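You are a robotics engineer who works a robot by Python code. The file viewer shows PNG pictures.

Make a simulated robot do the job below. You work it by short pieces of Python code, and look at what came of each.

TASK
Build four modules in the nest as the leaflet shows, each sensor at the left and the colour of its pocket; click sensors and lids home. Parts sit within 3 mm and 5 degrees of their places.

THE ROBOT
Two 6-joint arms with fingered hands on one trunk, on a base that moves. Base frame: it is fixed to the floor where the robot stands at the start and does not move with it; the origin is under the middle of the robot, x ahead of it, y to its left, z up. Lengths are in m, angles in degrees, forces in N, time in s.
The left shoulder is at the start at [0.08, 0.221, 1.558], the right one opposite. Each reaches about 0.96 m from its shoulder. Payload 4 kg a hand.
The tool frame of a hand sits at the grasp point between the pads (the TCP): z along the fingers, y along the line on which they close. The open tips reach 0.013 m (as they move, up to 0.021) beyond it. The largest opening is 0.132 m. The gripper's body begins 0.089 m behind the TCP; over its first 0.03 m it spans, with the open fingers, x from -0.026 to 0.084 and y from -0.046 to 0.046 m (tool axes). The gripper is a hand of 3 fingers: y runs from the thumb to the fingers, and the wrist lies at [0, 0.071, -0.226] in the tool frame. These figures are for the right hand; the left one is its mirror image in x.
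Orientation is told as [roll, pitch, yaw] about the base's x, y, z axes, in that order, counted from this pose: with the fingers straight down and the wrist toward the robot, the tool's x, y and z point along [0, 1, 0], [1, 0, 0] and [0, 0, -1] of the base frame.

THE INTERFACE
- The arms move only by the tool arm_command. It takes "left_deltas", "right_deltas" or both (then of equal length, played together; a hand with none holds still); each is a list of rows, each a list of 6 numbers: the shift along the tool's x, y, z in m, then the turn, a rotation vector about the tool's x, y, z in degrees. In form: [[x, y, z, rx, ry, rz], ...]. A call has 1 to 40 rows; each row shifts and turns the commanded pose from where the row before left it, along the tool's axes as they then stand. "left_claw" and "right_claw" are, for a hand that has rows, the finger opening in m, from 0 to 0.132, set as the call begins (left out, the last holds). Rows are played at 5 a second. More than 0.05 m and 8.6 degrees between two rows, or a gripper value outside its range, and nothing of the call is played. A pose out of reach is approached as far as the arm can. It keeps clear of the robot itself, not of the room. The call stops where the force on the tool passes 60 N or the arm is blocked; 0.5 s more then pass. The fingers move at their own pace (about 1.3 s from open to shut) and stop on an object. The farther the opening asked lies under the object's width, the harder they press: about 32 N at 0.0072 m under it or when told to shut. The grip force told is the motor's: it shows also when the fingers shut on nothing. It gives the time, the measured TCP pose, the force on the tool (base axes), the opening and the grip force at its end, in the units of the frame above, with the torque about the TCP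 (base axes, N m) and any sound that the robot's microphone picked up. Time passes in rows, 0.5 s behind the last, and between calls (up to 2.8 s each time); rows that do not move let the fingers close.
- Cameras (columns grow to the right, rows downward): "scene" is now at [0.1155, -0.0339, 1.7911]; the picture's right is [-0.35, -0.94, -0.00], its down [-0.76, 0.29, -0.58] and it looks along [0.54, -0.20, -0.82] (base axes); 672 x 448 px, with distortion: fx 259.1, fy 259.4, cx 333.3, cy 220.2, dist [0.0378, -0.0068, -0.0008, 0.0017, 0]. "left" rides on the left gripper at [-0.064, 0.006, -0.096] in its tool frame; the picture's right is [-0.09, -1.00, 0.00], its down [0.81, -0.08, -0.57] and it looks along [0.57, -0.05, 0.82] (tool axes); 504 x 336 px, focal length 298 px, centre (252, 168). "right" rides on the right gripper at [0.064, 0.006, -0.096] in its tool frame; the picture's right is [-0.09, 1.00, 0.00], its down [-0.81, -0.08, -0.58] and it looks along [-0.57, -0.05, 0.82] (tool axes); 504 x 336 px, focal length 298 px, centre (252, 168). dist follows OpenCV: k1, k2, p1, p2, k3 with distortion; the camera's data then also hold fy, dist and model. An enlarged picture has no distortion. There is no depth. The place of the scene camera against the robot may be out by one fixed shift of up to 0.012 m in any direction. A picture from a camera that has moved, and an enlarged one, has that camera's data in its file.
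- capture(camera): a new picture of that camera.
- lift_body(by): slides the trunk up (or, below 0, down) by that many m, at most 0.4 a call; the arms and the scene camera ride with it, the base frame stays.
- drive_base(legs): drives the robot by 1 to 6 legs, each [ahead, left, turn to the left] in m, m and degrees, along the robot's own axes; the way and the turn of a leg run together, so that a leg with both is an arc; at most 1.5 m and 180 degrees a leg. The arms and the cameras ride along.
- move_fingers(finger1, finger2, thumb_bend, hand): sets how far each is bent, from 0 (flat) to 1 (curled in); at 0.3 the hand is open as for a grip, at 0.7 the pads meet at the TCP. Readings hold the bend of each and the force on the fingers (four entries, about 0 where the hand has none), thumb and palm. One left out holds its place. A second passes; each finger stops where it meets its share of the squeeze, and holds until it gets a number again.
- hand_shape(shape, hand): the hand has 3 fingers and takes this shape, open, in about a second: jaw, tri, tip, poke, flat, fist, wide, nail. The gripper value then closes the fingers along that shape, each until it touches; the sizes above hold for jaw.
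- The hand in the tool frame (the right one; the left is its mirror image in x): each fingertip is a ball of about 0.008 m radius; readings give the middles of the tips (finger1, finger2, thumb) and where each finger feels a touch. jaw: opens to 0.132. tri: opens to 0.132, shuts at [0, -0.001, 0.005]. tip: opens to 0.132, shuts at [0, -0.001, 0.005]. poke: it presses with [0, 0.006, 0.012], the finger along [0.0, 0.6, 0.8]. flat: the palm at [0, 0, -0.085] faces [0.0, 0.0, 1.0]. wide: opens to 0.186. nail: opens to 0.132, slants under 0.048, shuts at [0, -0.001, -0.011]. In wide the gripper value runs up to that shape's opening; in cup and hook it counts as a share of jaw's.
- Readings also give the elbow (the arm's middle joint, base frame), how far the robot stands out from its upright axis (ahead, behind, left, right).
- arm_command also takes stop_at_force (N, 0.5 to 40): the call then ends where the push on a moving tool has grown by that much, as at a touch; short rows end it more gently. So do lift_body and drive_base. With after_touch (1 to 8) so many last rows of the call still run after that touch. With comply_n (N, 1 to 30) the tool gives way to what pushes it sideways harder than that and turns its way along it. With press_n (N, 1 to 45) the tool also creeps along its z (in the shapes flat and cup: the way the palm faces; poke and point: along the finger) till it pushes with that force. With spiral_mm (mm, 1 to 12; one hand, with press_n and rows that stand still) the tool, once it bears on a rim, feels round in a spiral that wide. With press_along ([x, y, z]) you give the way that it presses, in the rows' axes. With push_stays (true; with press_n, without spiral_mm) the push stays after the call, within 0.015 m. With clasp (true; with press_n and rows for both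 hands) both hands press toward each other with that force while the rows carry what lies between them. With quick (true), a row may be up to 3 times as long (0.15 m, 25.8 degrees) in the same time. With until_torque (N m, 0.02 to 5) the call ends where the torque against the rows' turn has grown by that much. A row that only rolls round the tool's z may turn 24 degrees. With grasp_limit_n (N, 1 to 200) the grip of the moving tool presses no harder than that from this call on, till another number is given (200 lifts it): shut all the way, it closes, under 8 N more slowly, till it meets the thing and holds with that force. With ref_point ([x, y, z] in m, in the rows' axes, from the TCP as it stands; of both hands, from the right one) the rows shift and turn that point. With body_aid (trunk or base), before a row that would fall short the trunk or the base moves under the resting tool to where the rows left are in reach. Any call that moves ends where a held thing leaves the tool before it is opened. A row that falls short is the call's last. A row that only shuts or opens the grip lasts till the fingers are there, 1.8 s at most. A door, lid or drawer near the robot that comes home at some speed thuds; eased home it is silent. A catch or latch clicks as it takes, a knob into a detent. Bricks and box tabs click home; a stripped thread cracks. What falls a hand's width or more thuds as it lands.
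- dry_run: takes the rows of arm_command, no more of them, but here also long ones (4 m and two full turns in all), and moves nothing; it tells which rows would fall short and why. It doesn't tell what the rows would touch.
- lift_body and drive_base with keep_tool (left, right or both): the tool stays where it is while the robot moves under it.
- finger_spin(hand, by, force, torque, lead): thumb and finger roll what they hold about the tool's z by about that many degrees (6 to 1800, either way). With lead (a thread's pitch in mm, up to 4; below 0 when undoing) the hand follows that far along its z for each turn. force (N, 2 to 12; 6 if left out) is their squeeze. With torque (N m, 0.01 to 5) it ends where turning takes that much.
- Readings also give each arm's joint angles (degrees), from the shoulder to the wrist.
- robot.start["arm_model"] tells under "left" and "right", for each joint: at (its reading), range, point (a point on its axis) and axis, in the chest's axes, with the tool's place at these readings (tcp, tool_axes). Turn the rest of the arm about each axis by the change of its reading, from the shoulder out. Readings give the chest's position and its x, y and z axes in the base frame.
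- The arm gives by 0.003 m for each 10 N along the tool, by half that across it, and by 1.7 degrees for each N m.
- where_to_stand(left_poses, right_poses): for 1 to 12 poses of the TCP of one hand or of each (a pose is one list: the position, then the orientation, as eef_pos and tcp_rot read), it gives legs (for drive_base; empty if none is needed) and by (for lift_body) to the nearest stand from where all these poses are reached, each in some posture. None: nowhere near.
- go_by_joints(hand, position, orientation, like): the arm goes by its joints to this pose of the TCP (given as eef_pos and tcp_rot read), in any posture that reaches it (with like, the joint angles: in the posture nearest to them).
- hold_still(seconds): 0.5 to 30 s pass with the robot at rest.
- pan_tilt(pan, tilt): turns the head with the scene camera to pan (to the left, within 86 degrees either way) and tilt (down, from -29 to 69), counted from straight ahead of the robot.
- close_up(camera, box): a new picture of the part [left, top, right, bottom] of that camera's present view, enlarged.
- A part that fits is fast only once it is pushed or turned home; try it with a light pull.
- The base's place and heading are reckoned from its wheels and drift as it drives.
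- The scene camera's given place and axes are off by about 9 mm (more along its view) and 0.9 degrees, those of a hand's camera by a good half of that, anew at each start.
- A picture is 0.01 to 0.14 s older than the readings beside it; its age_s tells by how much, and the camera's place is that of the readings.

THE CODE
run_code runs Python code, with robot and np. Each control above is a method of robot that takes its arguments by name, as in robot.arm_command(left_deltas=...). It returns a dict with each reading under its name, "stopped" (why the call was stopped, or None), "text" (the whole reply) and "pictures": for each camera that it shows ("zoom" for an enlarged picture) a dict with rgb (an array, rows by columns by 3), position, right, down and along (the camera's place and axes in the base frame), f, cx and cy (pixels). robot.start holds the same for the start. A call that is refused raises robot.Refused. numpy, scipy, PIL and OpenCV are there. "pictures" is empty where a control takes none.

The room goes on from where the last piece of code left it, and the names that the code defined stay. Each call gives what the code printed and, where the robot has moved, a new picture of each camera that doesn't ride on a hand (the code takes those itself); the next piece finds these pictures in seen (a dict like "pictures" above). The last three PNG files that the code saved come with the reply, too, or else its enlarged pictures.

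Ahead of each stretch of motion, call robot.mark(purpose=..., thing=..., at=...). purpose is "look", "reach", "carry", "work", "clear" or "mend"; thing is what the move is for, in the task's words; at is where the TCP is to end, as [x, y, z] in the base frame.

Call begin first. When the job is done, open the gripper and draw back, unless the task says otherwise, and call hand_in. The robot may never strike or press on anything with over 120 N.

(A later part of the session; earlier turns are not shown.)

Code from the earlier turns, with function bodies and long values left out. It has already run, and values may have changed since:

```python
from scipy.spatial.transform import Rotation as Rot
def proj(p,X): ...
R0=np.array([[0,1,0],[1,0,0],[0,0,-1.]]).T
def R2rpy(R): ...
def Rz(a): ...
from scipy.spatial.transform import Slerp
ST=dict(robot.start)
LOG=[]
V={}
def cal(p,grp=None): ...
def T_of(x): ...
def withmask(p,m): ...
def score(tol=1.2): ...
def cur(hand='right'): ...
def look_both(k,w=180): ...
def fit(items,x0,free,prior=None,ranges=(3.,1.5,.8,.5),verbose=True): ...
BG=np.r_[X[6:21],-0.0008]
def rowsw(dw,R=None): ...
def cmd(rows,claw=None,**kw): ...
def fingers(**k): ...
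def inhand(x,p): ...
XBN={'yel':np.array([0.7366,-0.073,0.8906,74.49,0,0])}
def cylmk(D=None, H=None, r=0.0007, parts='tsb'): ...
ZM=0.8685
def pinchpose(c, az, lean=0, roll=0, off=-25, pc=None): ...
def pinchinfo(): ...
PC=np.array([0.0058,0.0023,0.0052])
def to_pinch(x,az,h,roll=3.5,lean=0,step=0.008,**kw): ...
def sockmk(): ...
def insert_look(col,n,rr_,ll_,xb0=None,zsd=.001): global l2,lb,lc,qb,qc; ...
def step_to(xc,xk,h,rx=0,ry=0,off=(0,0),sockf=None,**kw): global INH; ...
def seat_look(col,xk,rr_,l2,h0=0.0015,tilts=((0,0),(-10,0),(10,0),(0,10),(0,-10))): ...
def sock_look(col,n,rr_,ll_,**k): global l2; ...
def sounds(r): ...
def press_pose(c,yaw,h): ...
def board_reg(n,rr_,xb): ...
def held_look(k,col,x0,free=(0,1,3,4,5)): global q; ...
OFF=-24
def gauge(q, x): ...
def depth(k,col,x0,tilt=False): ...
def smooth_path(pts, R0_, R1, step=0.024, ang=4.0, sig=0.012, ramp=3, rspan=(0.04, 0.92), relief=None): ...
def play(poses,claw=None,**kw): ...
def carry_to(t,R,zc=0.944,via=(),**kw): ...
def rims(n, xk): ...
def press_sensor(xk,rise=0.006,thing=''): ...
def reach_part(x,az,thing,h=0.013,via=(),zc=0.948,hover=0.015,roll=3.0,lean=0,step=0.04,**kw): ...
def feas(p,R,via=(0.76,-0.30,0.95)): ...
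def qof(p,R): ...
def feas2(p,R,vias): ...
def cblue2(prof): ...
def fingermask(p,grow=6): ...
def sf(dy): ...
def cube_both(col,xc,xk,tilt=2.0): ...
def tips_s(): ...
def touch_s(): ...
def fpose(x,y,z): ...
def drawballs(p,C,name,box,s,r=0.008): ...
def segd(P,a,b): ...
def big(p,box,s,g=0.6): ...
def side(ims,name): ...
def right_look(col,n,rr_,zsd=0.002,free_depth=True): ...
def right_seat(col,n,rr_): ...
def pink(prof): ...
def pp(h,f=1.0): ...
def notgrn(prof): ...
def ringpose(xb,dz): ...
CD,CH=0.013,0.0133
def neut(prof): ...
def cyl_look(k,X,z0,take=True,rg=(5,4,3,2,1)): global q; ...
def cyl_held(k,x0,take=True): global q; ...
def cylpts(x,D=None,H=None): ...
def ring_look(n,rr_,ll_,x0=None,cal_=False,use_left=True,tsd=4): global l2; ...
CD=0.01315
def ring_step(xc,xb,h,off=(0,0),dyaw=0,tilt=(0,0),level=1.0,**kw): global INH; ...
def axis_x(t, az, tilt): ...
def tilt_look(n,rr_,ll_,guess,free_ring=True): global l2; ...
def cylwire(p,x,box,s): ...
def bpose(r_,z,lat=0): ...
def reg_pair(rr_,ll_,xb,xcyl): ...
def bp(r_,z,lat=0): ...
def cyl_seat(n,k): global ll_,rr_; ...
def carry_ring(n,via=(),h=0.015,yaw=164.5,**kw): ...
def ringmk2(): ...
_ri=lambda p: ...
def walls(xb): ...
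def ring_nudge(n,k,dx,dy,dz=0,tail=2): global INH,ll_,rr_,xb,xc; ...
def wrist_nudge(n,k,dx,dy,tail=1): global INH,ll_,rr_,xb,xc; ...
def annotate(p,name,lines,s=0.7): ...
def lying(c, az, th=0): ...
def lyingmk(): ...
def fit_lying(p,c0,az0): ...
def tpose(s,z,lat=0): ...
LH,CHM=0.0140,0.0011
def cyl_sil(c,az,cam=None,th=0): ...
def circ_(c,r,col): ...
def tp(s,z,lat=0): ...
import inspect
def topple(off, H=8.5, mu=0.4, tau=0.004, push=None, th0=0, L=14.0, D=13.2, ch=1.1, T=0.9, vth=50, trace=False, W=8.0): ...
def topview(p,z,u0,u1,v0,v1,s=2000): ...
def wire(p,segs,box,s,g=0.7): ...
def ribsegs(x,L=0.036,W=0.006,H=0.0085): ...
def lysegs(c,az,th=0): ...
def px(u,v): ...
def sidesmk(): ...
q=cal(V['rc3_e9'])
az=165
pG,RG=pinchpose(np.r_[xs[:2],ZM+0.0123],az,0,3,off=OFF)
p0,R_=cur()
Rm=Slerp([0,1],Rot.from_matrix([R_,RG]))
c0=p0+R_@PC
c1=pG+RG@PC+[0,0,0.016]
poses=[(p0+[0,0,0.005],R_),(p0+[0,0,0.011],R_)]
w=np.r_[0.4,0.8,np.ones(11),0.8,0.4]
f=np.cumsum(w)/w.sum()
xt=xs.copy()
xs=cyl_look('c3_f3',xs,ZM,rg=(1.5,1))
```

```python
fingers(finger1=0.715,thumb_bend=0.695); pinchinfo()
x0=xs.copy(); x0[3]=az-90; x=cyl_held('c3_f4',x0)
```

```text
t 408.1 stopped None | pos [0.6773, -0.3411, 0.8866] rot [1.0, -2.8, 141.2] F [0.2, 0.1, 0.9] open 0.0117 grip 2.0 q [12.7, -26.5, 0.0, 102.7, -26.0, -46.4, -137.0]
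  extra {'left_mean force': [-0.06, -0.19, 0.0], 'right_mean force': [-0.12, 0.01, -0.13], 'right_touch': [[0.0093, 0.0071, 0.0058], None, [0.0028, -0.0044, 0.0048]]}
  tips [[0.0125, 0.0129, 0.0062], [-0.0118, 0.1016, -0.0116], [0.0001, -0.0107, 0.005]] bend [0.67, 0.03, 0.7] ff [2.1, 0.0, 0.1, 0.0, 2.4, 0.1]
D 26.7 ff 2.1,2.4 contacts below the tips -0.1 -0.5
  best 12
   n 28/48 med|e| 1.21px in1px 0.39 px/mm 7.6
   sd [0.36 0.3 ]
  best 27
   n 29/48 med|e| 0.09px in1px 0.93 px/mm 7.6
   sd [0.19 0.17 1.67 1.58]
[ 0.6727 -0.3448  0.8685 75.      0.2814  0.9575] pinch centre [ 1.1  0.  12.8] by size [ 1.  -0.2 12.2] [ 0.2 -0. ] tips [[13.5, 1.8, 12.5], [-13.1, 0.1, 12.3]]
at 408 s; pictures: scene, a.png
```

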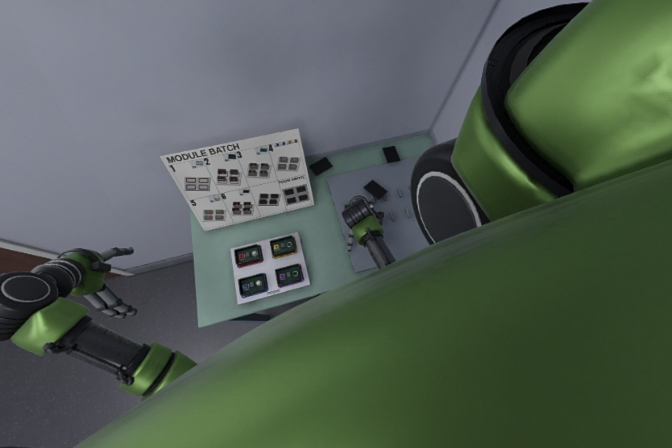

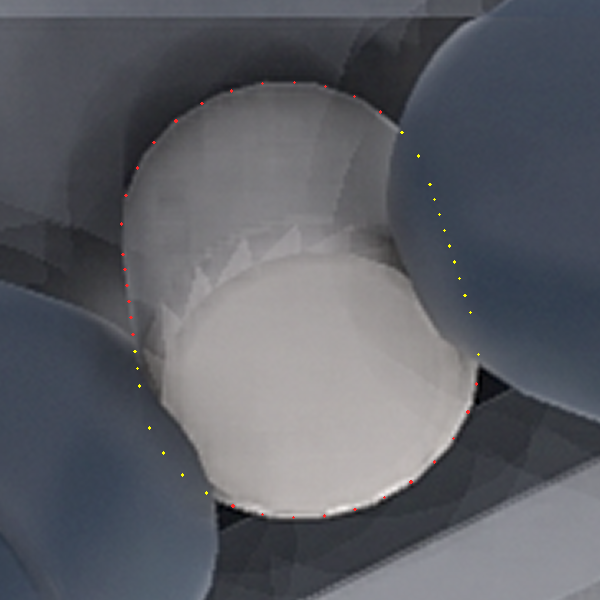

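```python
xh=np.r_[x[:4],0,0]; xh[2]+=0.0005; INH=inhand(xh,q)
r=carry_ring('yel',yaw=160)
rr_,ll_=look_both('c3_i1',96); xb,xc=ring_look('yel',rr_,ll_); walls(xb)
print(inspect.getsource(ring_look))
```

```text
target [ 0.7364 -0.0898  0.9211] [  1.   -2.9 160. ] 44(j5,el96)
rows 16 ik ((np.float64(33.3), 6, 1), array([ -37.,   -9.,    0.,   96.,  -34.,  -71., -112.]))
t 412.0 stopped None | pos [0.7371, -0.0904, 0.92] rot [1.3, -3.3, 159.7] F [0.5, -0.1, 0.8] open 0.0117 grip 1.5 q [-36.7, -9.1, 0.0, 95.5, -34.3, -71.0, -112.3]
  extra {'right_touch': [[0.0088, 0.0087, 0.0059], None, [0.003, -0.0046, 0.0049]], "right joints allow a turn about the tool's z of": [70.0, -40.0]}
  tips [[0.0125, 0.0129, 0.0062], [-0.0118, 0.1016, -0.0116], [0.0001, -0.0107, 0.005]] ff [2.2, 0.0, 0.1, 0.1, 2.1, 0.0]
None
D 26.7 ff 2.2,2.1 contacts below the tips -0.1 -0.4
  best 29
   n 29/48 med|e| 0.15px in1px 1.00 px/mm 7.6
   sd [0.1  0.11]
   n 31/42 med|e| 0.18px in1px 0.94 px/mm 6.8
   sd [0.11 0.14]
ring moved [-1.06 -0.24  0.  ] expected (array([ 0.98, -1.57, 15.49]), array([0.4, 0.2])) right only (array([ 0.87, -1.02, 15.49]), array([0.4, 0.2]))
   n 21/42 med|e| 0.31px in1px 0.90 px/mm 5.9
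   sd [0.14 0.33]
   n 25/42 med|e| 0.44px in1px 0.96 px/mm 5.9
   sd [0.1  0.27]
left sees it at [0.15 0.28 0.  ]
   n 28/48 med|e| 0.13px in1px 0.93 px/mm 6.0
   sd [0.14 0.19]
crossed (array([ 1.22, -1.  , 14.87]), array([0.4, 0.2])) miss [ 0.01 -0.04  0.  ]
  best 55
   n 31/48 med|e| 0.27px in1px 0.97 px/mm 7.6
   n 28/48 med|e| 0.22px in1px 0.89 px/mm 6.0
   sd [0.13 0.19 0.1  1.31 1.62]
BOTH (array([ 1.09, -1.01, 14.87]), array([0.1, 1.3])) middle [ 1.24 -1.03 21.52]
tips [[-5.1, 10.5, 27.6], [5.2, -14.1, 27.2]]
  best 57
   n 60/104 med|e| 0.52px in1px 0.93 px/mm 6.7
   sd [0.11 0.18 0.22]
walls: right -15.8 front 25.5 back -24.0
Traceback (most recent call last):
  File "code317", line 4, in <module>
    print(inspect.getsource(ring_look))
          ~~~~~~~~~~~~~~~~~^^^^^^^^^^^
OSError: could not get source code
at 412 s; pictures: scene, a.png
```

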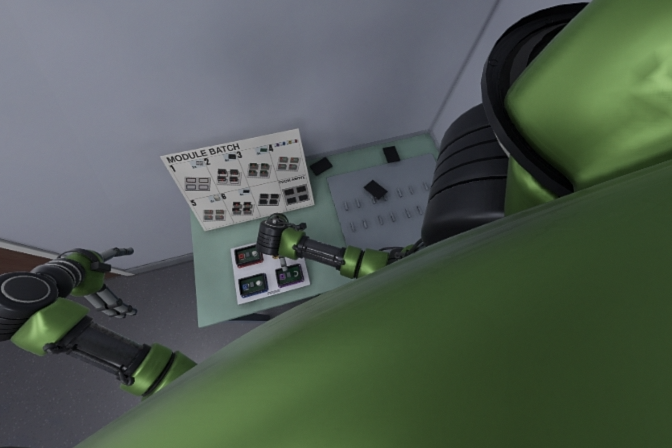

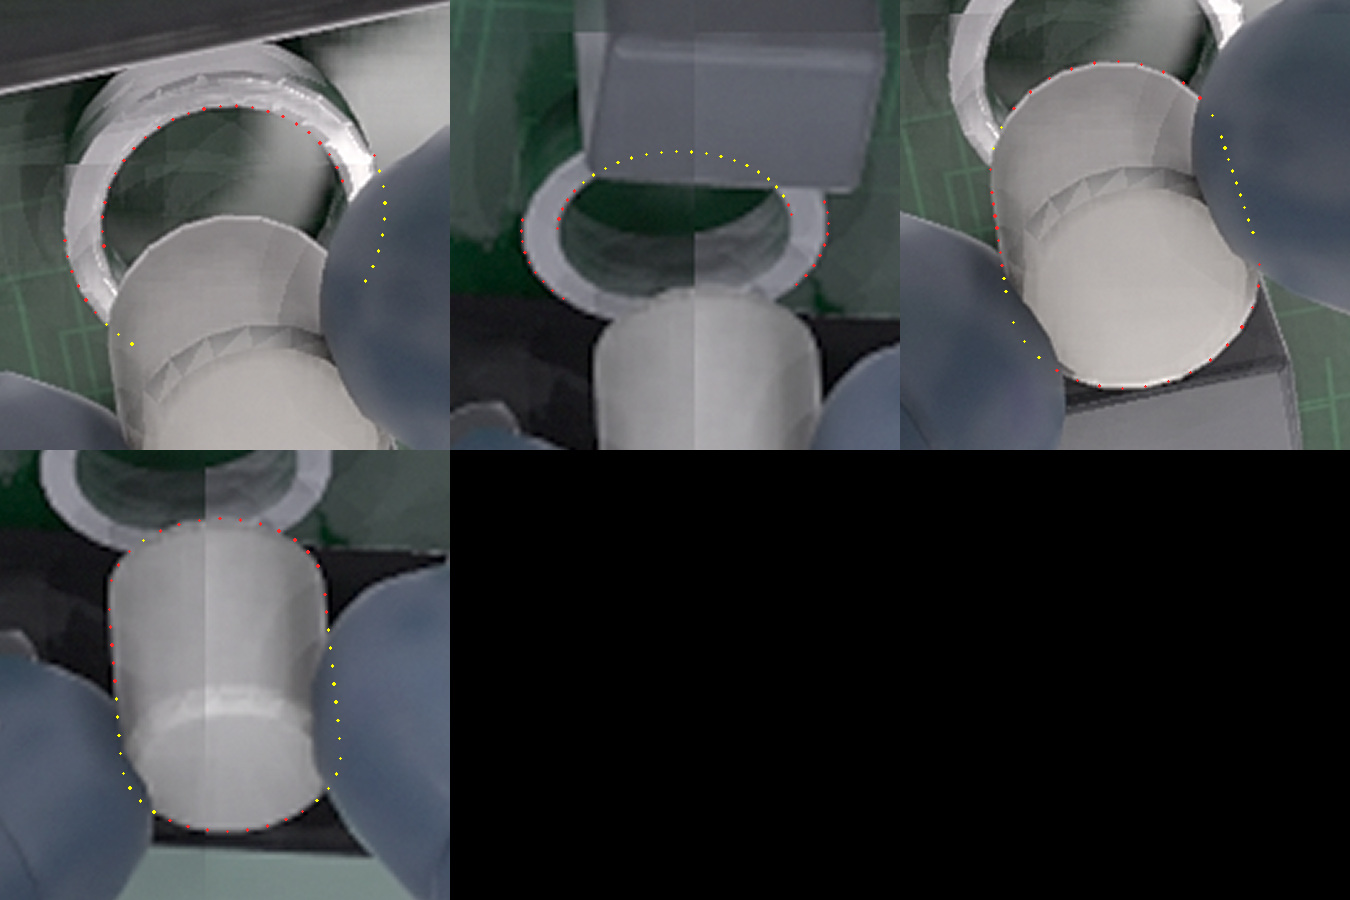

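```python
r=ring_step(xc,xb,0.0105,(0,0),0,tilt=(-4,0),grasp_limit_n=2); pinchinfo()
XBN['yel'][:2]=xb[:2]
rr_,ll_=look_both('c3_i2',96); xb,xc=ring_look('yel',rr_,ll_)
```

```text
move [-1.5   2.32 -4.11]
t 413.0 stopped None | pos [0.7354, -0.0913, 0.9161] rot [-0.6, 0.8, 159.8] F [-0.1, -0.6, -0.1] open 0.0124 grip 2.0 q [-38.9, -11.4, 0.0, 96.0, -38.8, -68.3, -106.8]
  extra {'right_touch': [[0.0085, 0.0071, 0.006], None, [0.0024, -0.0043, 0.0051]], "right joints allow a turn about the tool's z of": [80.0, -40.0]}
  tips [[0.0122, 0.0116, 0.006], [-0.0118, 0.1016, -0.0116], [0.0003, -0.0121, 0.0046]] ff [1.8, 0.0, 0.1, 0.1, 1.7, 0.0]
D 26.6 ff 1.8,1.7 contacts below the tips 0.3 0.1
  best 24
   n 28/48 med|e| 0.52px in1px 0.79 px/mm 7.6
   sd [0.14 0.12]
   n 21/42 med|e| 0.18px in1px 0.95 px/mm 7.0
   sd [0.16 0.14]
ring moved [1.08 0.09 0.  ] expected (array([-0.75,  0.17, 10.61]), array([-4.1, -0.2])) right only (array([-0.86, -1.1 , 10.61]), array([-4.1, -0.2]))
   n 21/42 med|e| 0.49px in1px 0.95 px/mm 5.9
   sd [0.13 0.37]
   n 24/42 med|e| 0.61px in1px 1.00 px/mm 5.9
   sd [0.11 0.3 ]
left sees it at [-0.87  0.37  0.  ]
   n 28/48 med|e| 0.29px in1px 1.00 px/mm 6.0
   sd [0.15 0.19]
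crossed (array([-0.57, -1.13, 10.13]), array([-4.1, -0.2])) miss [ 0.01 -0.12  0.01]
  best 53
   n 28/48 med|e| 0.29px in1px 0.89 px/mm 7.5
   n 28/48 med|e| 0.16px in1px 1.00 px/mm 6.0
   sd [0.15 0.21 0.09 1.48 1.82]
BOTH (array([-0.85, -0.98, 10.11]), array([-3.1,  2.4])) middle [-0.57 -0.62 16.75]
tips [[-7.1, 11.3, 22.5], [2.7, -13.3, 24.4]]
at 413 s; pictures: scene, a.png
```

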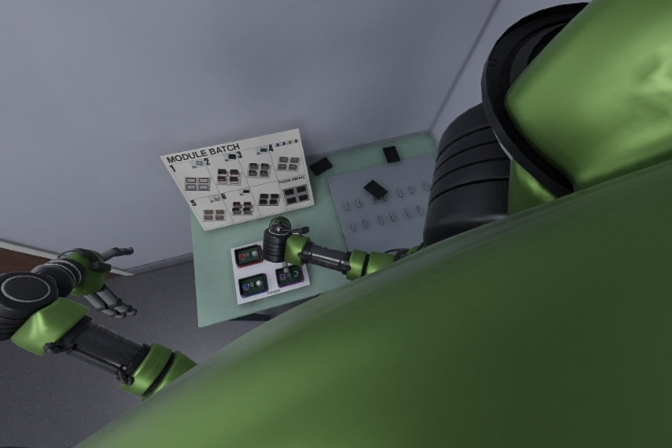

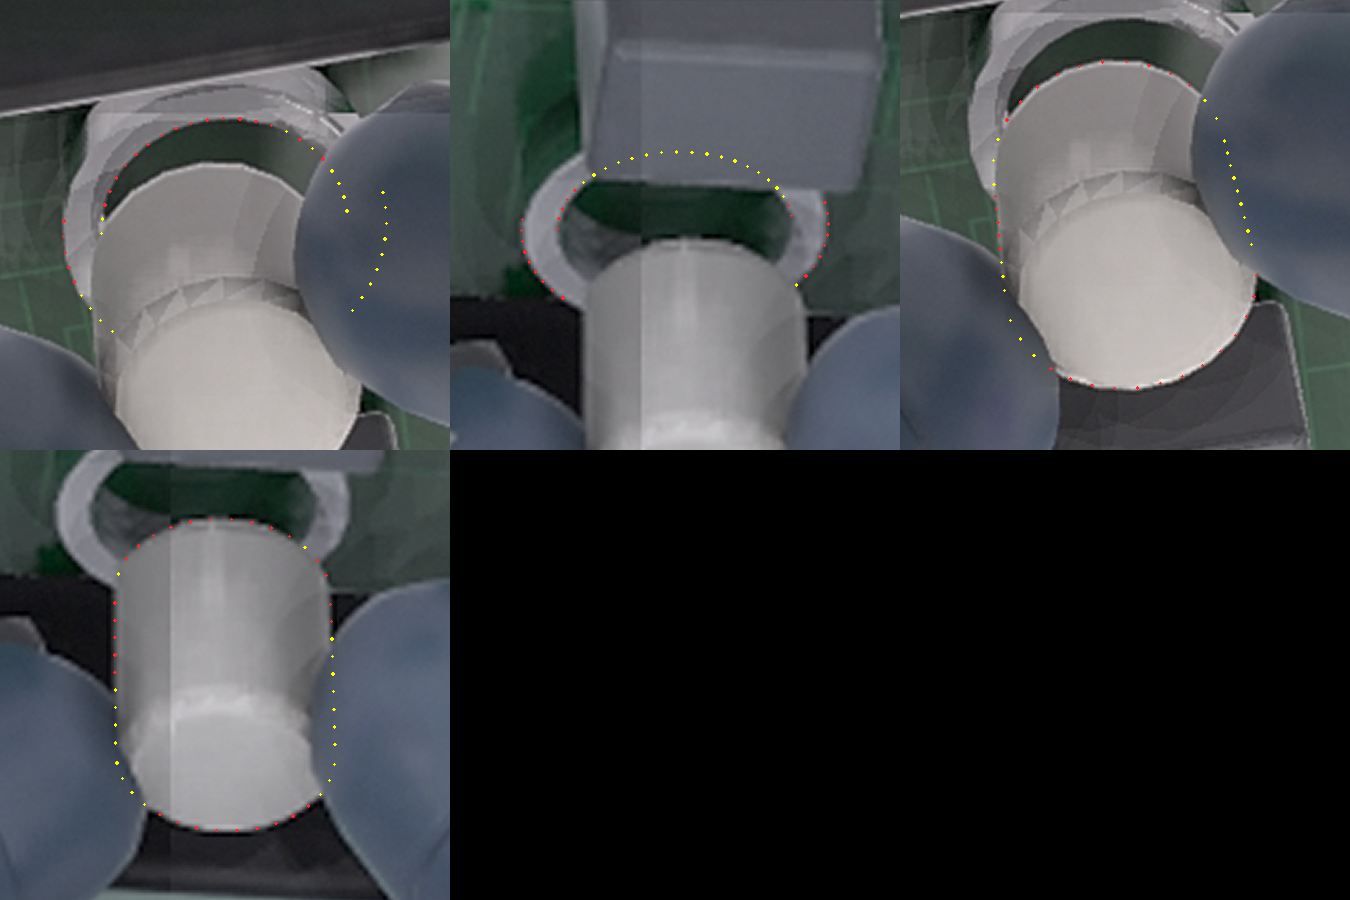

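```python
ring_nudge('yel','c3_i3',0.6,1.0,-0.6)
```

```text
t 413.6 stopped None | pos [0.7336, -0.0906, 0.9147] rot [-0.6, 0.8, 159.8] F [0.0, -0.5, 0.4] open 0.0124 grip 2.0 q [-39.2, -11.4, 0.0, 96.0, -38.9, -68.4, -106.5]
  extra {'left_mean force': [0.05, 0.53, -0.72], 'right_mean force': [-0.14, -0.33, -0.07], 'right_touch': [[0.0089, 0.0058, 0.0061], None, [0.0026, -0.0047, 0.005]], "right joints allow a turn about the tool's z of": [80.0, -40.0]}
  tips [[0.0122, 0.0116, 0.006], [-0.0118, 0.1016, -0.0116], [0.0003, -0.0121, 0.0046]] ff [1.8, 0.0, 0.0, 0.1, 1.8, 0.1]
D 26.6 ff 1.8,1.8 contacts below the tips 0.5 -0.0
  best 25
   n 27/48 med|e| 0.28px in1px 0.89 px/mm 7.5
   sd [0.14 0.11]
   n 30/42 med|e| 0.19px in1px 0.97 px/mm 7.1
   sd [0.12 0.13]
ring moved [0.45 1.24 0.  ] expected (array([-0.18,  0.4 ,  8.67]), array([-3.1,  2.5])) right only (array([-0.17,  0.4 ,  8.67]), array([-3.1,  2.5]))
   n 19/42 med|e| 0.62px in1px 0.95 px/mm 5.9
   sd [0.16 0.44]
   n 23/42 med|e| 0.63px in1px 0.91 px/mm 5.9
   sd [0.12 0.32]
left sees it at [-1.33 -0.83  0.  ]
   n 29/48 med|e| 0.30px in1px 0.93 px/mm 5.9
   sd [0.14 0.19]
crossed (array([-0.75,  0.46,  9.66]), array([-3.1,  2.5])) miss [ 0.   -0.03  0.  ]
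  best 53
   n 26/48 med|e| 0.16px in1px 0.92 px/mm 7.6
   n 28/48 med|e| 0.33px in1px 1.00 px/mm 6.0
   sd [0.16 0.19 0.1  1.47 1.64]
BOTH (array([-0.61,  0.54,  9.63]), array([-2.4,  1.2])) middle [-0.47  0.82 16.28]
tips [[-6.4, 12.7, 21.0], [3.4, -11.9, 22.9]]
at 414 s; pictures: scene, a.png
```

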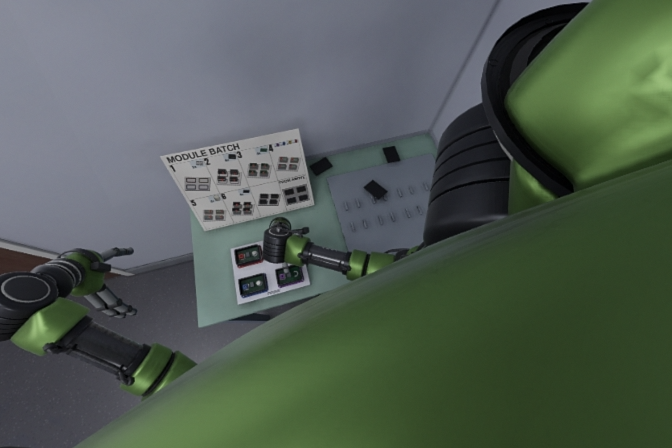

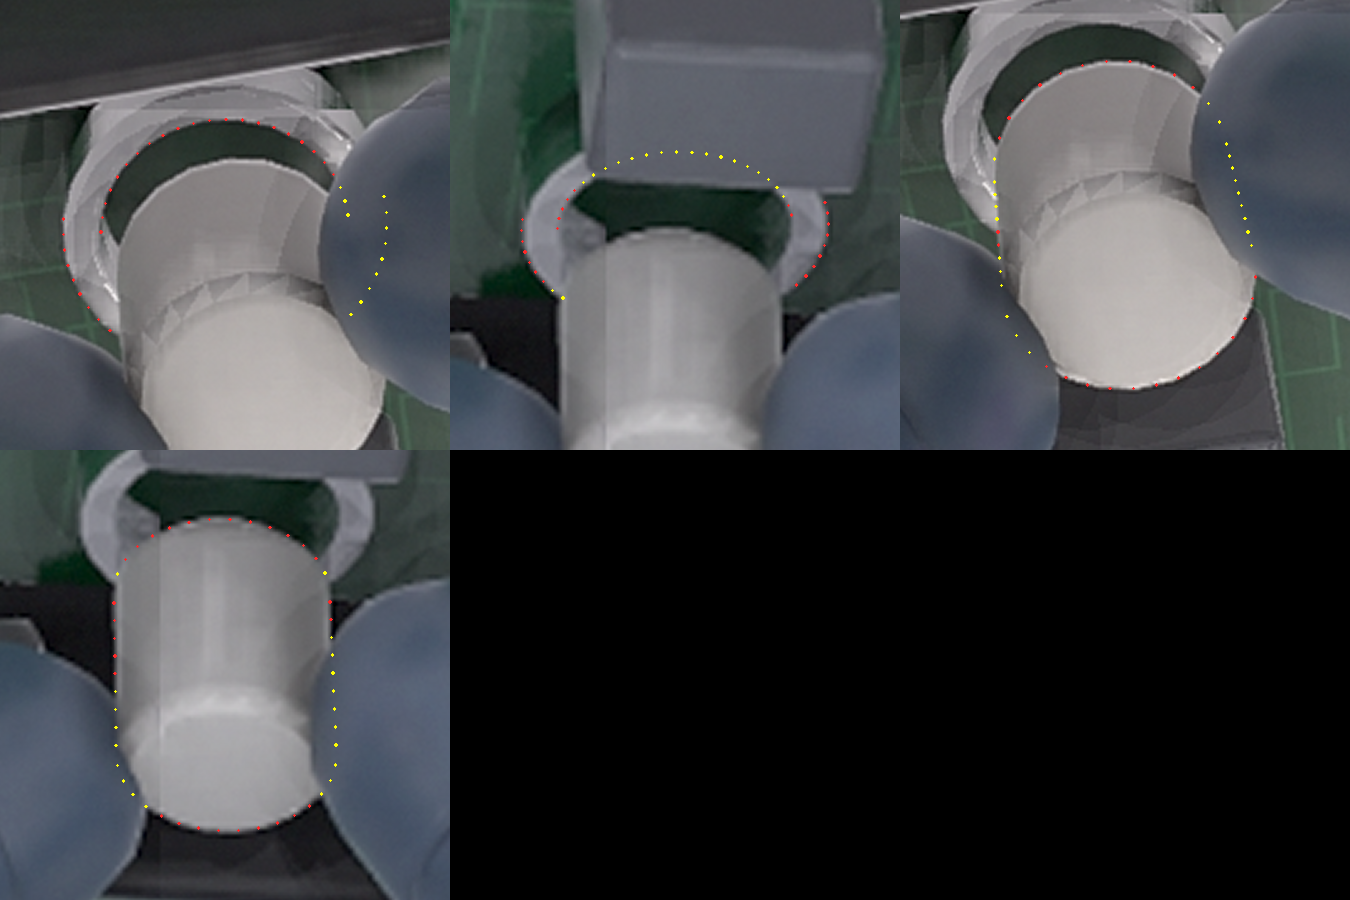

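```python
robot.mark(purpose='clear',thing='white cylinder',at=[float(a) for a in cur()[0]])
print(ST['right_bend'])
r=fingers(thumb_bend=0.668); print(sounds(r),LOG[-1].get('right_touch'))
rr_,ll_=look_both('c3_r',96)
ts,Rs=ringpose(xb,0); u,v=proj(rr_,ts+[0,0,.008])[0].astype(int); u2,v2=proj(ll_,ts+[0,0,.008])[0].astype(int)
side([big(rr_,np.array([u-110,v-110,u+110,v+110]),3,0.8),big(ll_,np.array([u2-110,v2-110,u2+110,v2+110]),3,0.8)],'b.png')
```

```text
[0.67, 0.03, 0.69]
t 414.7 stopped None | pos [0.7334, -0.0904, 0.9148] rot [-0.6, 0.8, 159.8] F [0.3, -0.3, 0.2] open 0.0139 grip 0.3 q [-39.2, -11.4, 0.0, 96.0, -38.8, -68.4, -106.5]
  extra {'left_mean force': [0.02, -0.05, 0.18], 'right_mean force': [-0.18, 0.37, 0.25], 'right_touch': [None, None, [0.001, -0.0178, 0.0064]]}
  tips [[0.0122, 0.0116, 0.006], [-0.0118, 0.1016, -0.0116], [0.0001, -0.013, 0.0045]] bend [0.67, 0.03, 0.68] ff [0.3, 0.0, 0.0, 0.0, 0.8, 0.0]
[] [None, None, [0.001, -0.0178, 0.0064]]
at 415 s; pictures: scene, b.png
```

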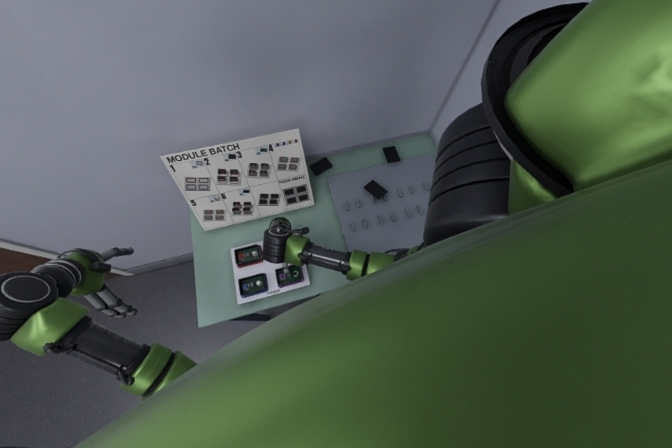

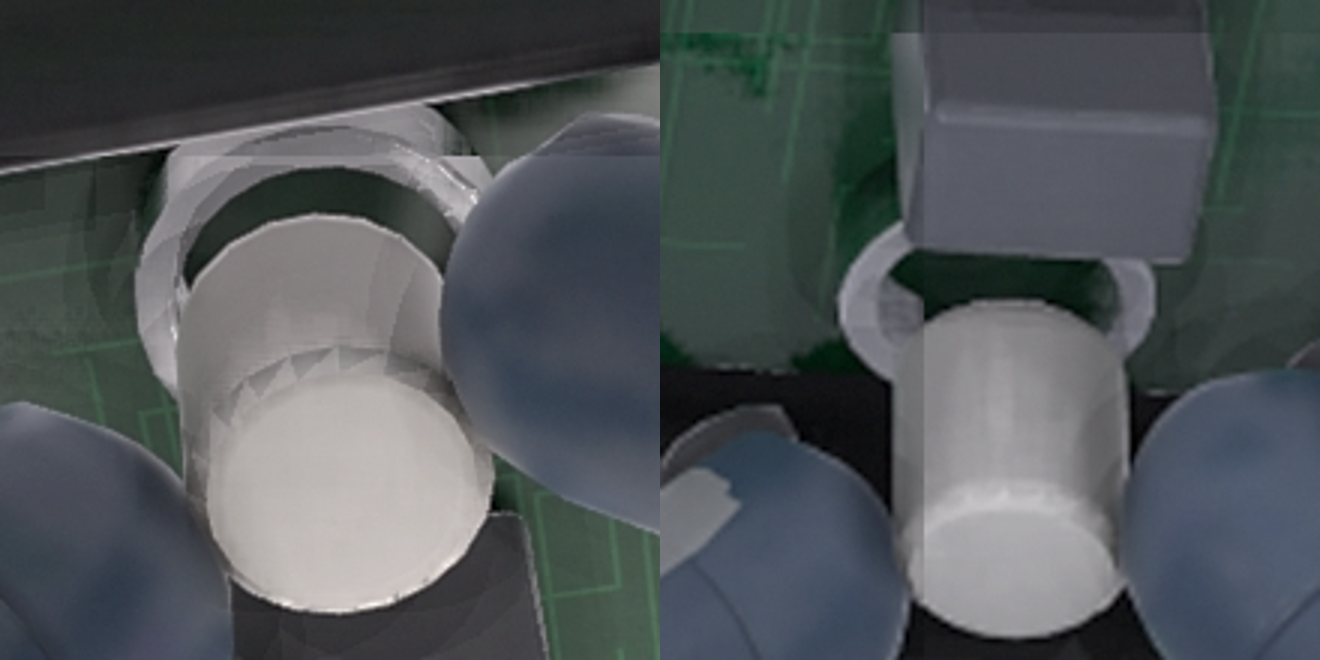

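```python
XBN['yel'][:2]=xb[:2]; INH=inhand(xc,cal(V['rc3_i3']))
rr_,ll_=look_both('c3_i4',96); xb,xc=ring_look('yel',rr_,ll_)
```

```text
best 29
   n 32/48 med|e| 0.37px in1px 0.91 px/mm 7.6
   sd [0.11 0.11]
   n 26/42 med|e| 0.33px in1px 0.96 px/mm 7.1
   sd [0.13 0.14]
ring moved [ 0.01 -0.08  0.  ] expected (array([-0.53,  0.76,  9.74]), array([-2.4,  1.1])) right only (array([-0.82, -0.44,  9.74]), array([-2.4,  1.1]))
   n 21/42 med|e| 0.59px in1px 0.95 px/mm 5.9
   sd [0.14 0.38]
   n 24/42 med|e| 0.60px in1px 0.96 px/mm 5.9
   sd [0.11 0.3 ]
left sees it at [-1.11 -0.71  0.  ]
   n 33/48 med|e| 0.26px in1px 1.00 px/mm 6.0
   sd [0.12 0.18]
crossed (array([-0.57, -0.47,  9.32]), array([-2.4,  1.1])) miss [ 0.   -0.05  0.01]
  best 64
   n 32/48 med|e| 0.15px in1px 0.94 px/mm 7.6
   n 33/48 med|e| 0.25px in1px 0.97 px/mm 6.0
   sd [0.14 0.19 0.09 1.18 1.59]
BOTH (array([-0.55, -0.5 ,  9.32]), array([-3. ,  0.9])) middle [-0.44 -0.16 15.96]
tips [[-6.3, 12.9, 21.2], [3.6, -12.6, 23.1]]
at 415 s; pictures: a.png
```

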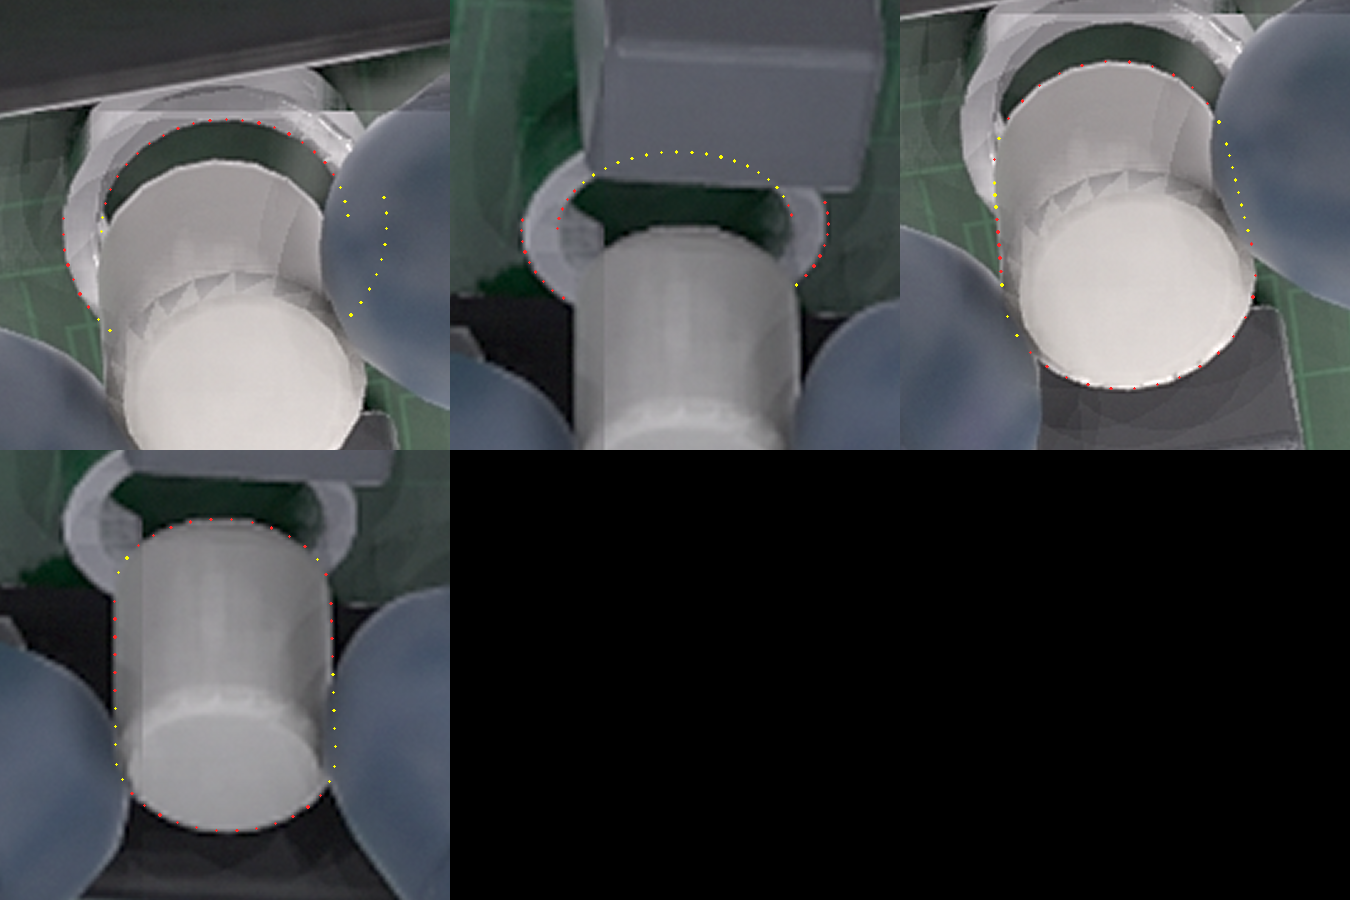

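```python
r=fingers(finger1=0.655,thumb_bend=0.676); print(sounds(r),LOG[-1].get('right_touch'))
rr_,ll_=look_both('c3_r2',96)
ts,Rs=ringpose(xb,0); u,v=proj(rr_,ts+[0,0,.008])[0].astype(int); u2,v2=proj(ll_,ts+[0,0,.008])[0].astype(int)
side([big(rr_,np.array([u-110,v-110,u+110,v+110]),3,0.8),big(ll_,np.array([u2-110,v2-110,u2+110,v2+110]),3,0.8)],'b.png')
```

```text
t 416.1 stopped None | pos [0.7335, -0.0904, 0.9149] rot [-0.6, 0.8, 159.8] F [-1.2, 0.5, 0.4] open 0.0161 grip 0.6 q [-39.2, -11.4, 0.0, 96.0, -38.8, -68.4, -106.6]
  extra {'left_mean force': [0.09, 0.22, 0.04], 'right_mean force': [-0.73, 0.18, 0.18], 'right_touch': [None, None, [-0.0012, -0.0237, 0.0074]]}
  tips [[0.0121, 0.0138, 0.005], [-0.0118, 0.1016, -0.0116], [0.0001, -0.013, 0.0045]] bend [0.66, 0.03, 0.67] ff [0.2, 0.1, 0.0, 0.0, 0.9, 0.0]
[] [None, None, [-0.0012, -0.0237, 0.0074]]
at 416 s; pictures: scene, b.png
```

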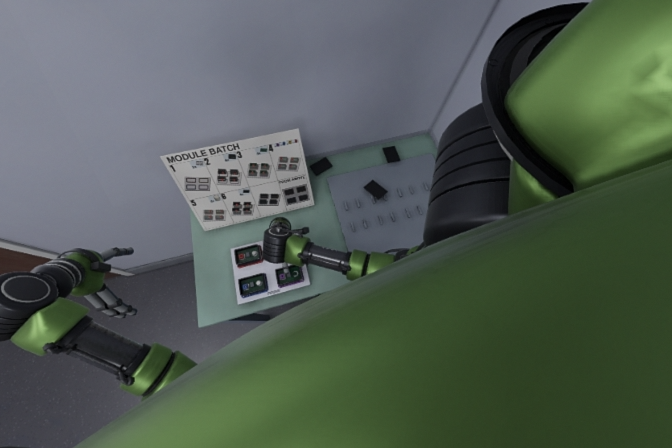

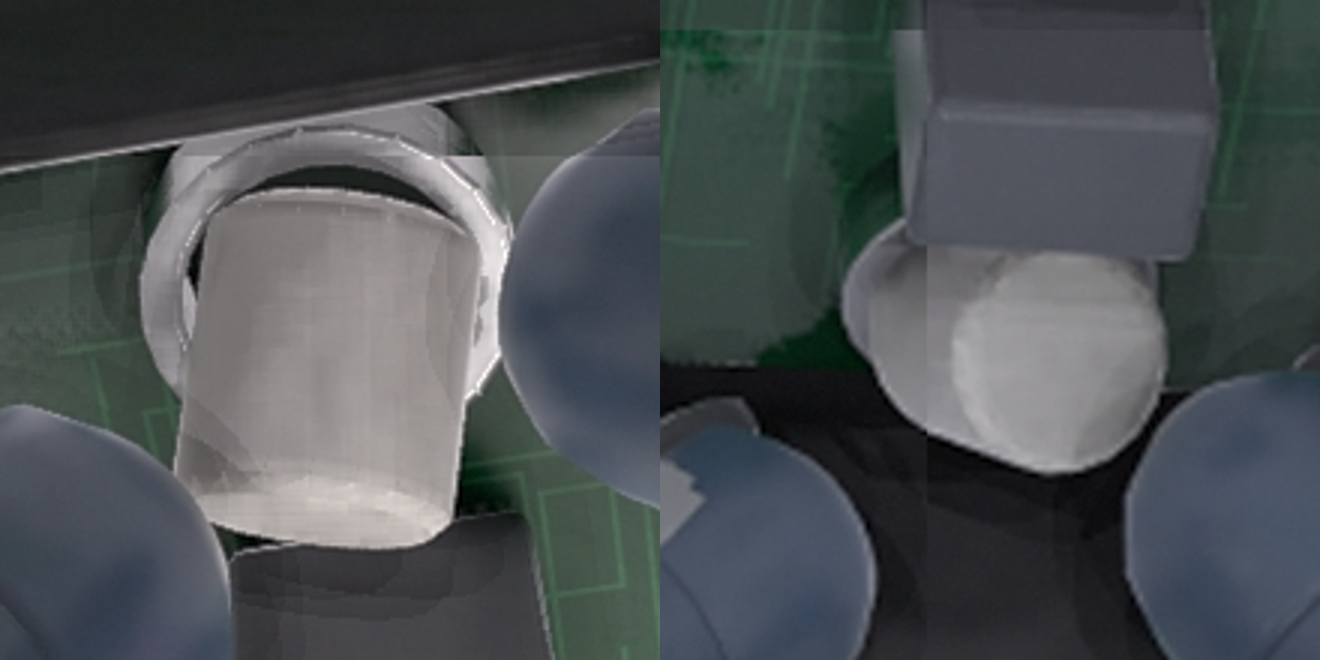

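```python
for k in ('c1_i4','c1_m1','c1_m2','c1_s'):
    p=cal(V['r'+k]); print(k,p['tcp'][0],R2rpy(p['tcp'][1]).round(1))
ims=[]
for k in ('c1_m1','c1_m2'):
    p=cal(V['r'+k]); t_,_=ringpose(XBN['blue'],0); u,v=proj(p,t_+[0,0,.008])[0].astype(int); ims.append(big(p,np.array([u-110,v-110,u+110,v+110]),1.7,0.8))
    p=cal(V['l'+k]); u,v=proj(p,t_+[0,0,.008])[0].astype(int); ims.append(big(p,np.array([u-110,v-110,u+110,v+110]),1.7,0.8))
side(ims,'c.png')
```

```text
c1_i4 [0.6647 0.0606 0.9165] [ -0.8   0.7 165. ]
c1_m1 [0.6726 0.0594 0.9211] [ -1.6   5.8 149.8]
c1_m2 [0.6715 0.0644 0.915 ] [ -1.6   5.8 150. ]
c1_s [0.6679 0.0604 0.9418] [ -0.2  -2.4 144.8]
at 416 s; pictures: c.png
```

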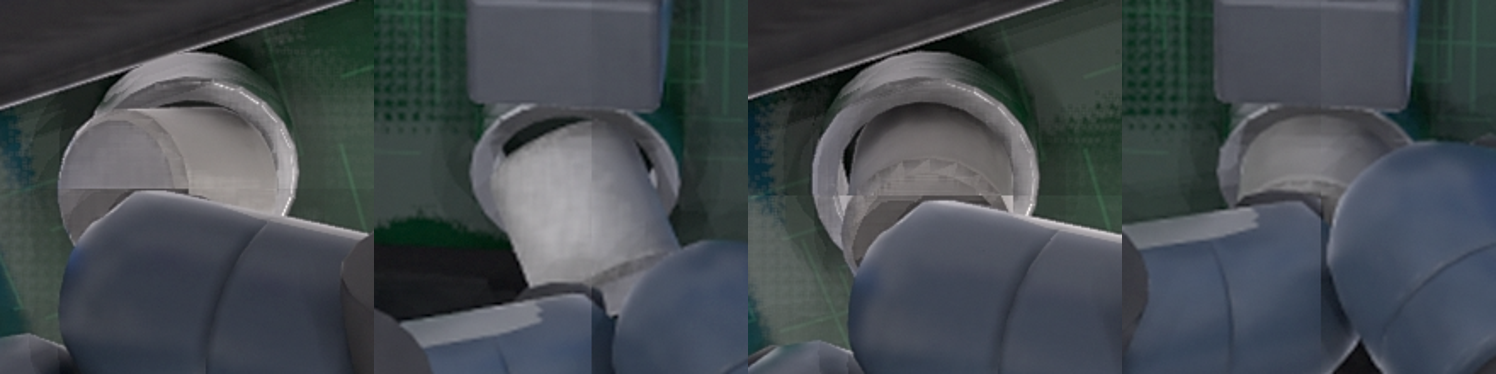

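```python
ts,Rs=ringpose(xb,0); S0=(ts,Rs); print(BG[11:15])
llc=dict(ll_); llc['position']=np.asarray(ll_['position'])+Rs@np.array([1.11,0.71,0])/1000
def silsegs(x,col=(255,0,0)):
    t,R=T_of(x); a=np.linspace(0,2*np.pi,49)
    return [(t+np.c_[r_*np.cos(a),r_*np.sin(a),0*a+z]@R.T,col) for r_,z in ((CD/2-CHM,0),(CD/2,CHM),(CD/2,LH-CHM),(CD/2-CHM,LH))]
def tilted_fit(starts,verbose=True):
    qm=withmask(rr_,fingermask(rr_,3)); best=None
    for (tl,azs,c) in starts:
        d=np.array([np.sin(np.radians(tl))*np.cos(np.radians(azs)),np.sin(np.radians(tl))*np.sin(np.radians(azs)),np.cos(np.radians(tl))])
        x=axis_x(ts+Rs@(np.array(c)/1000-d*CH/2),xb[3]+azs,tl)
        x=fit([(qm,cylmk(CD,CH),'any'),(llc,cylmk(CD,CH),'any')],x,[0,1,2,4,5],ranges=(2,1.5,1,.6,.4),verbose=False); s=score()
        if best is None or s>best[0]: best=(s,x)
    x=fit([(qm,cylmk(CD,CH),'any'),(llc,cylmk(CD,CH),'any')],best[1],[0,1,2,4,5],ranges=(.5,.4)); t,R=T_of(x); a=R[:,2]@Rs
    print('score',best[0],'middle',np.round((t+R[:,2]*CH/2-ts)@Rs*1000,1),'tilt',np.degrees(np.arccos(a[2])).round(1),'toward',np.degrees(np.arctan2(a[1],a[0])).round(1)); return x
xt_=tilted_fit([(tl,a,(cx,cy,cz)) for tl in (30,40,50) for a in (-45,-30,-15) for cx,cy,cz in ((2,-1,10.5),(3,-1.5,11.5),(1.5,-1,12))])
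u,v=proj(rr_,ts+[0,0,.008])[0].astype(int); u2,v2=proj(llc,ts+[0,0,.008])[0].astype(int)
side([wire(rr_,silsegs(xt_),np.array([u-110,v-110,u+110,v+110]),3),wire(llc,silsegs(xt_),np.array([u2-110,v2-110,u2+110,v2+110]),3)],'b.png')
print(BG)
```

```text
[-0.0231  0.0091  0.007   0.0049]
   n 40/48 med|e| 0.34px in1px 0.82 px/mm 7.1
   n 27/48 med|e| 0.74px in1px 0.63 px/mm 5.9
   sd [0.17 0.19 0.2  1.51 1.55]
score 55 middle [ 1.7 -0.3  8.9] tilt 42.0 toward -25.1
[ 0.073   0.0462  0.002   0.012   0.016   0.015   0.0224  0.0149  0.0026  0.0029  0.0042 -0.0231  0.0091  0.007   0.0049 -0.0009]
at 416 s; pictures: b.png
```

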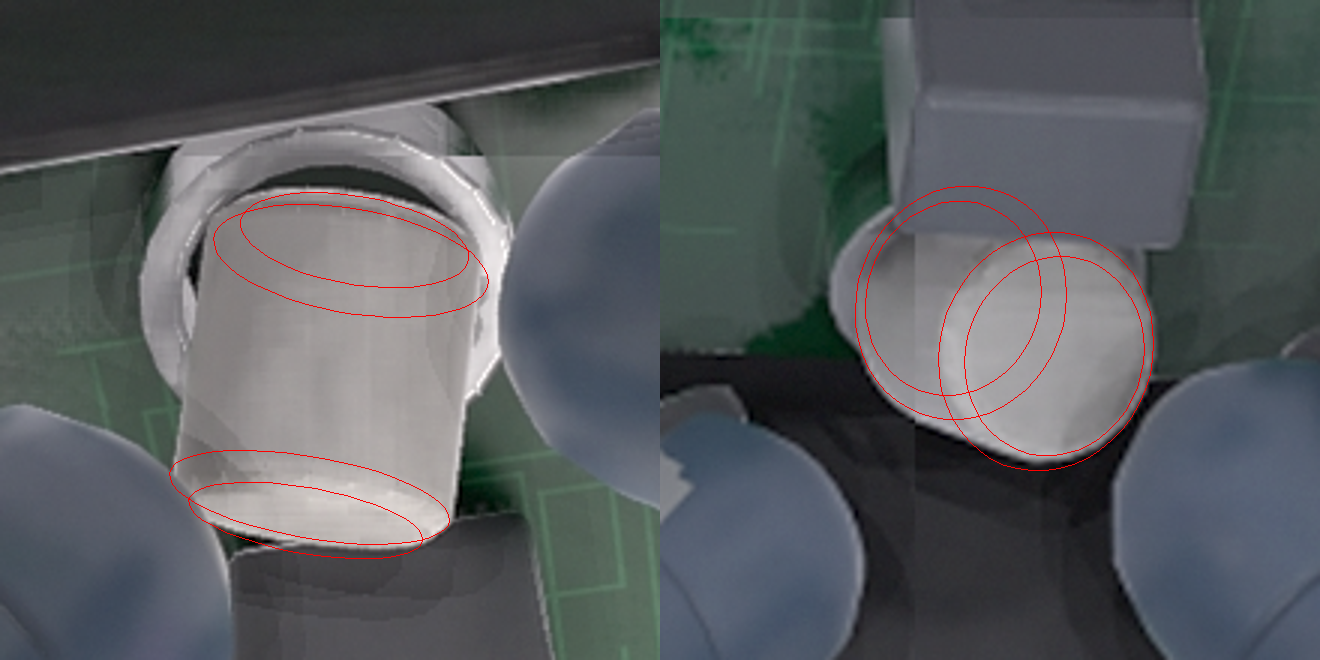

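```python
keep=(rr_,ll_,llc,ts,Rs,xb)
for i,l in enumerate(LOG):
    p=l.get('right_eef_pos')
    if p and abs(p[0]-0.67)<0.012 and abs(p[1]-0.061)<0.008 and l.get('time_s',0)>285 and l['time_s']<345:
        Rr=Rot.from_euler('xyz',l['right_tcp_rot'],degrees=True).as_matrix()@R0; t_,R_s=ringpose(XBN['blue'],0)
        print(i,l['time_s'],l['right_tcp_rot'],np.round((np.array(p)+np.array(l['right_fingertips'])[[0,2]]@Rr.T-t_)@R_s*1000,1).tolist(),l['right_finger forces'][0],l['right_finger forces'][4],l['right_force'],l.get('stopped'))
print(XBN)
rr_=cal(V['rc1_m1']); llc=cal(V['lc1_m1']); xb=XBN['blue']; ts,Rs=ringpose(xb,0)
x1=tilted_fit([(tl,a,(cx,cy,cz)) for tl in (30,42) for a in (-150,-130,-110) for cx,cy,cz in ((-1,-1,9),(-2,-2,9),(0,-1,9))])
u,v=proj(rr_,ts+[0,0,.008])[0].astype(int); u2,v2=proj(llc,ts+[0,0,.008])[0].astype(int)
side([wire(rr_,silsegs(x1),np.array([u-110,v-110,u+110,v+110]),3),wire(llc,silsegs(x1),np.array([u2-110,v2-110,u2+110,v2+110]),3)],'b.png')
rr_,ll_,llc,ts,Rs,xb=keep
```

```text
160 319.0 [1.0, -2.7, 158.2] [[-4.9, 8.6, 24.1], [3.6, -16.4, 24.8]] 2.2 2.4 [0.0, 0.7, -0.3] None
161 319.9 [0.5, -1.6, 165.0] [[-4.4, 12.6, 21.8], [6.7, -12.2, 22.9]] 1.3 1.3 [-0.1, -0.1, -0.7] None
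162 320.5 [-0.8, 0.8, 164.8] [[-3.8, 12.5, 20.5], [7.3, -12.8, 21.4]] 1.3 1.3 [0.0, 0.5, 0.9] None
163 321.8 [-0.6, 0.8, 164.9] [[-5.6, 14.0, 20.2], [8.1, -16.1, 21.4]] 0.2 0.1 [-0.1, 0.0, -0.6] None
164 322.7 [-0.8, 0.9, 164.9] [[-4.4, 13.6, 30.0], [7.4, -17.7, 31.5]] 0.0 0.0 [0.0, 0.9, 0.6] None
165 324.0 [-0.7, 0.7, 165.0] [[-5.0, 8.1, 32.4], [6.5, -9.8, 34.0]] 0.1 0.0 [0.3, 0.1, -0.3] None
166 325.1 [-1.7, 5.9, 149.9] [[-1.6, -1.8, 28.6], [7.1, -14.7, 29.6]] 0.0 0.1 [0.1, -0.2, 0.6] None
167 327.4 [-1.5, 6.0, 149.8] [[2.6, 1.4, 22.4], [9.9, -12.2, 23.3]] 0.0 0.1 [0.2, -0.3, -0.1] None
168 328.4 [-0.3, -2.4, 144.7] [[1.4, 2.5, 49.1], [7.5, -11.7, 48.1]] 0.0 0.0 [0.2, 0.2, 0.2] None
169 329.2 [-0.3, -2.4, 144.7] [[5.9, 16.9, 46.6], [3.8, -23.8, 46.9]] 0.1 0.0 [0.0, 0.3, -0.1] None
{'yel': array([ 0.7383, -0.0713,  0.8888, 74.7703,  0.    ,  0.    ]), 'pur': array([ 0.6367, -0.0434,  0.8883, 73.0427,  0.    ,  0.    ]), 'red': array([ 0.7703,  0.0467,  0.8889, 74.4789,  0.    ,  0.    ]), 'blue': array([ 0.6679,  0.0752,  0.8895, 75.6305,  0.    ,  0.    ])}
   n 27/48 med|e| 0.47px in1px 0.81 px/mm 7.3
   n 31/48 med|e| 0.72px in1px 0.65 px/mm 6.9
   sd [0.2  0.18 0.22 1.51 2.05]
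score 45 middle [-0.6 -1.4  8.8] tilt 43.1 toward -136.8
at 416 s; pictures: b.png
```

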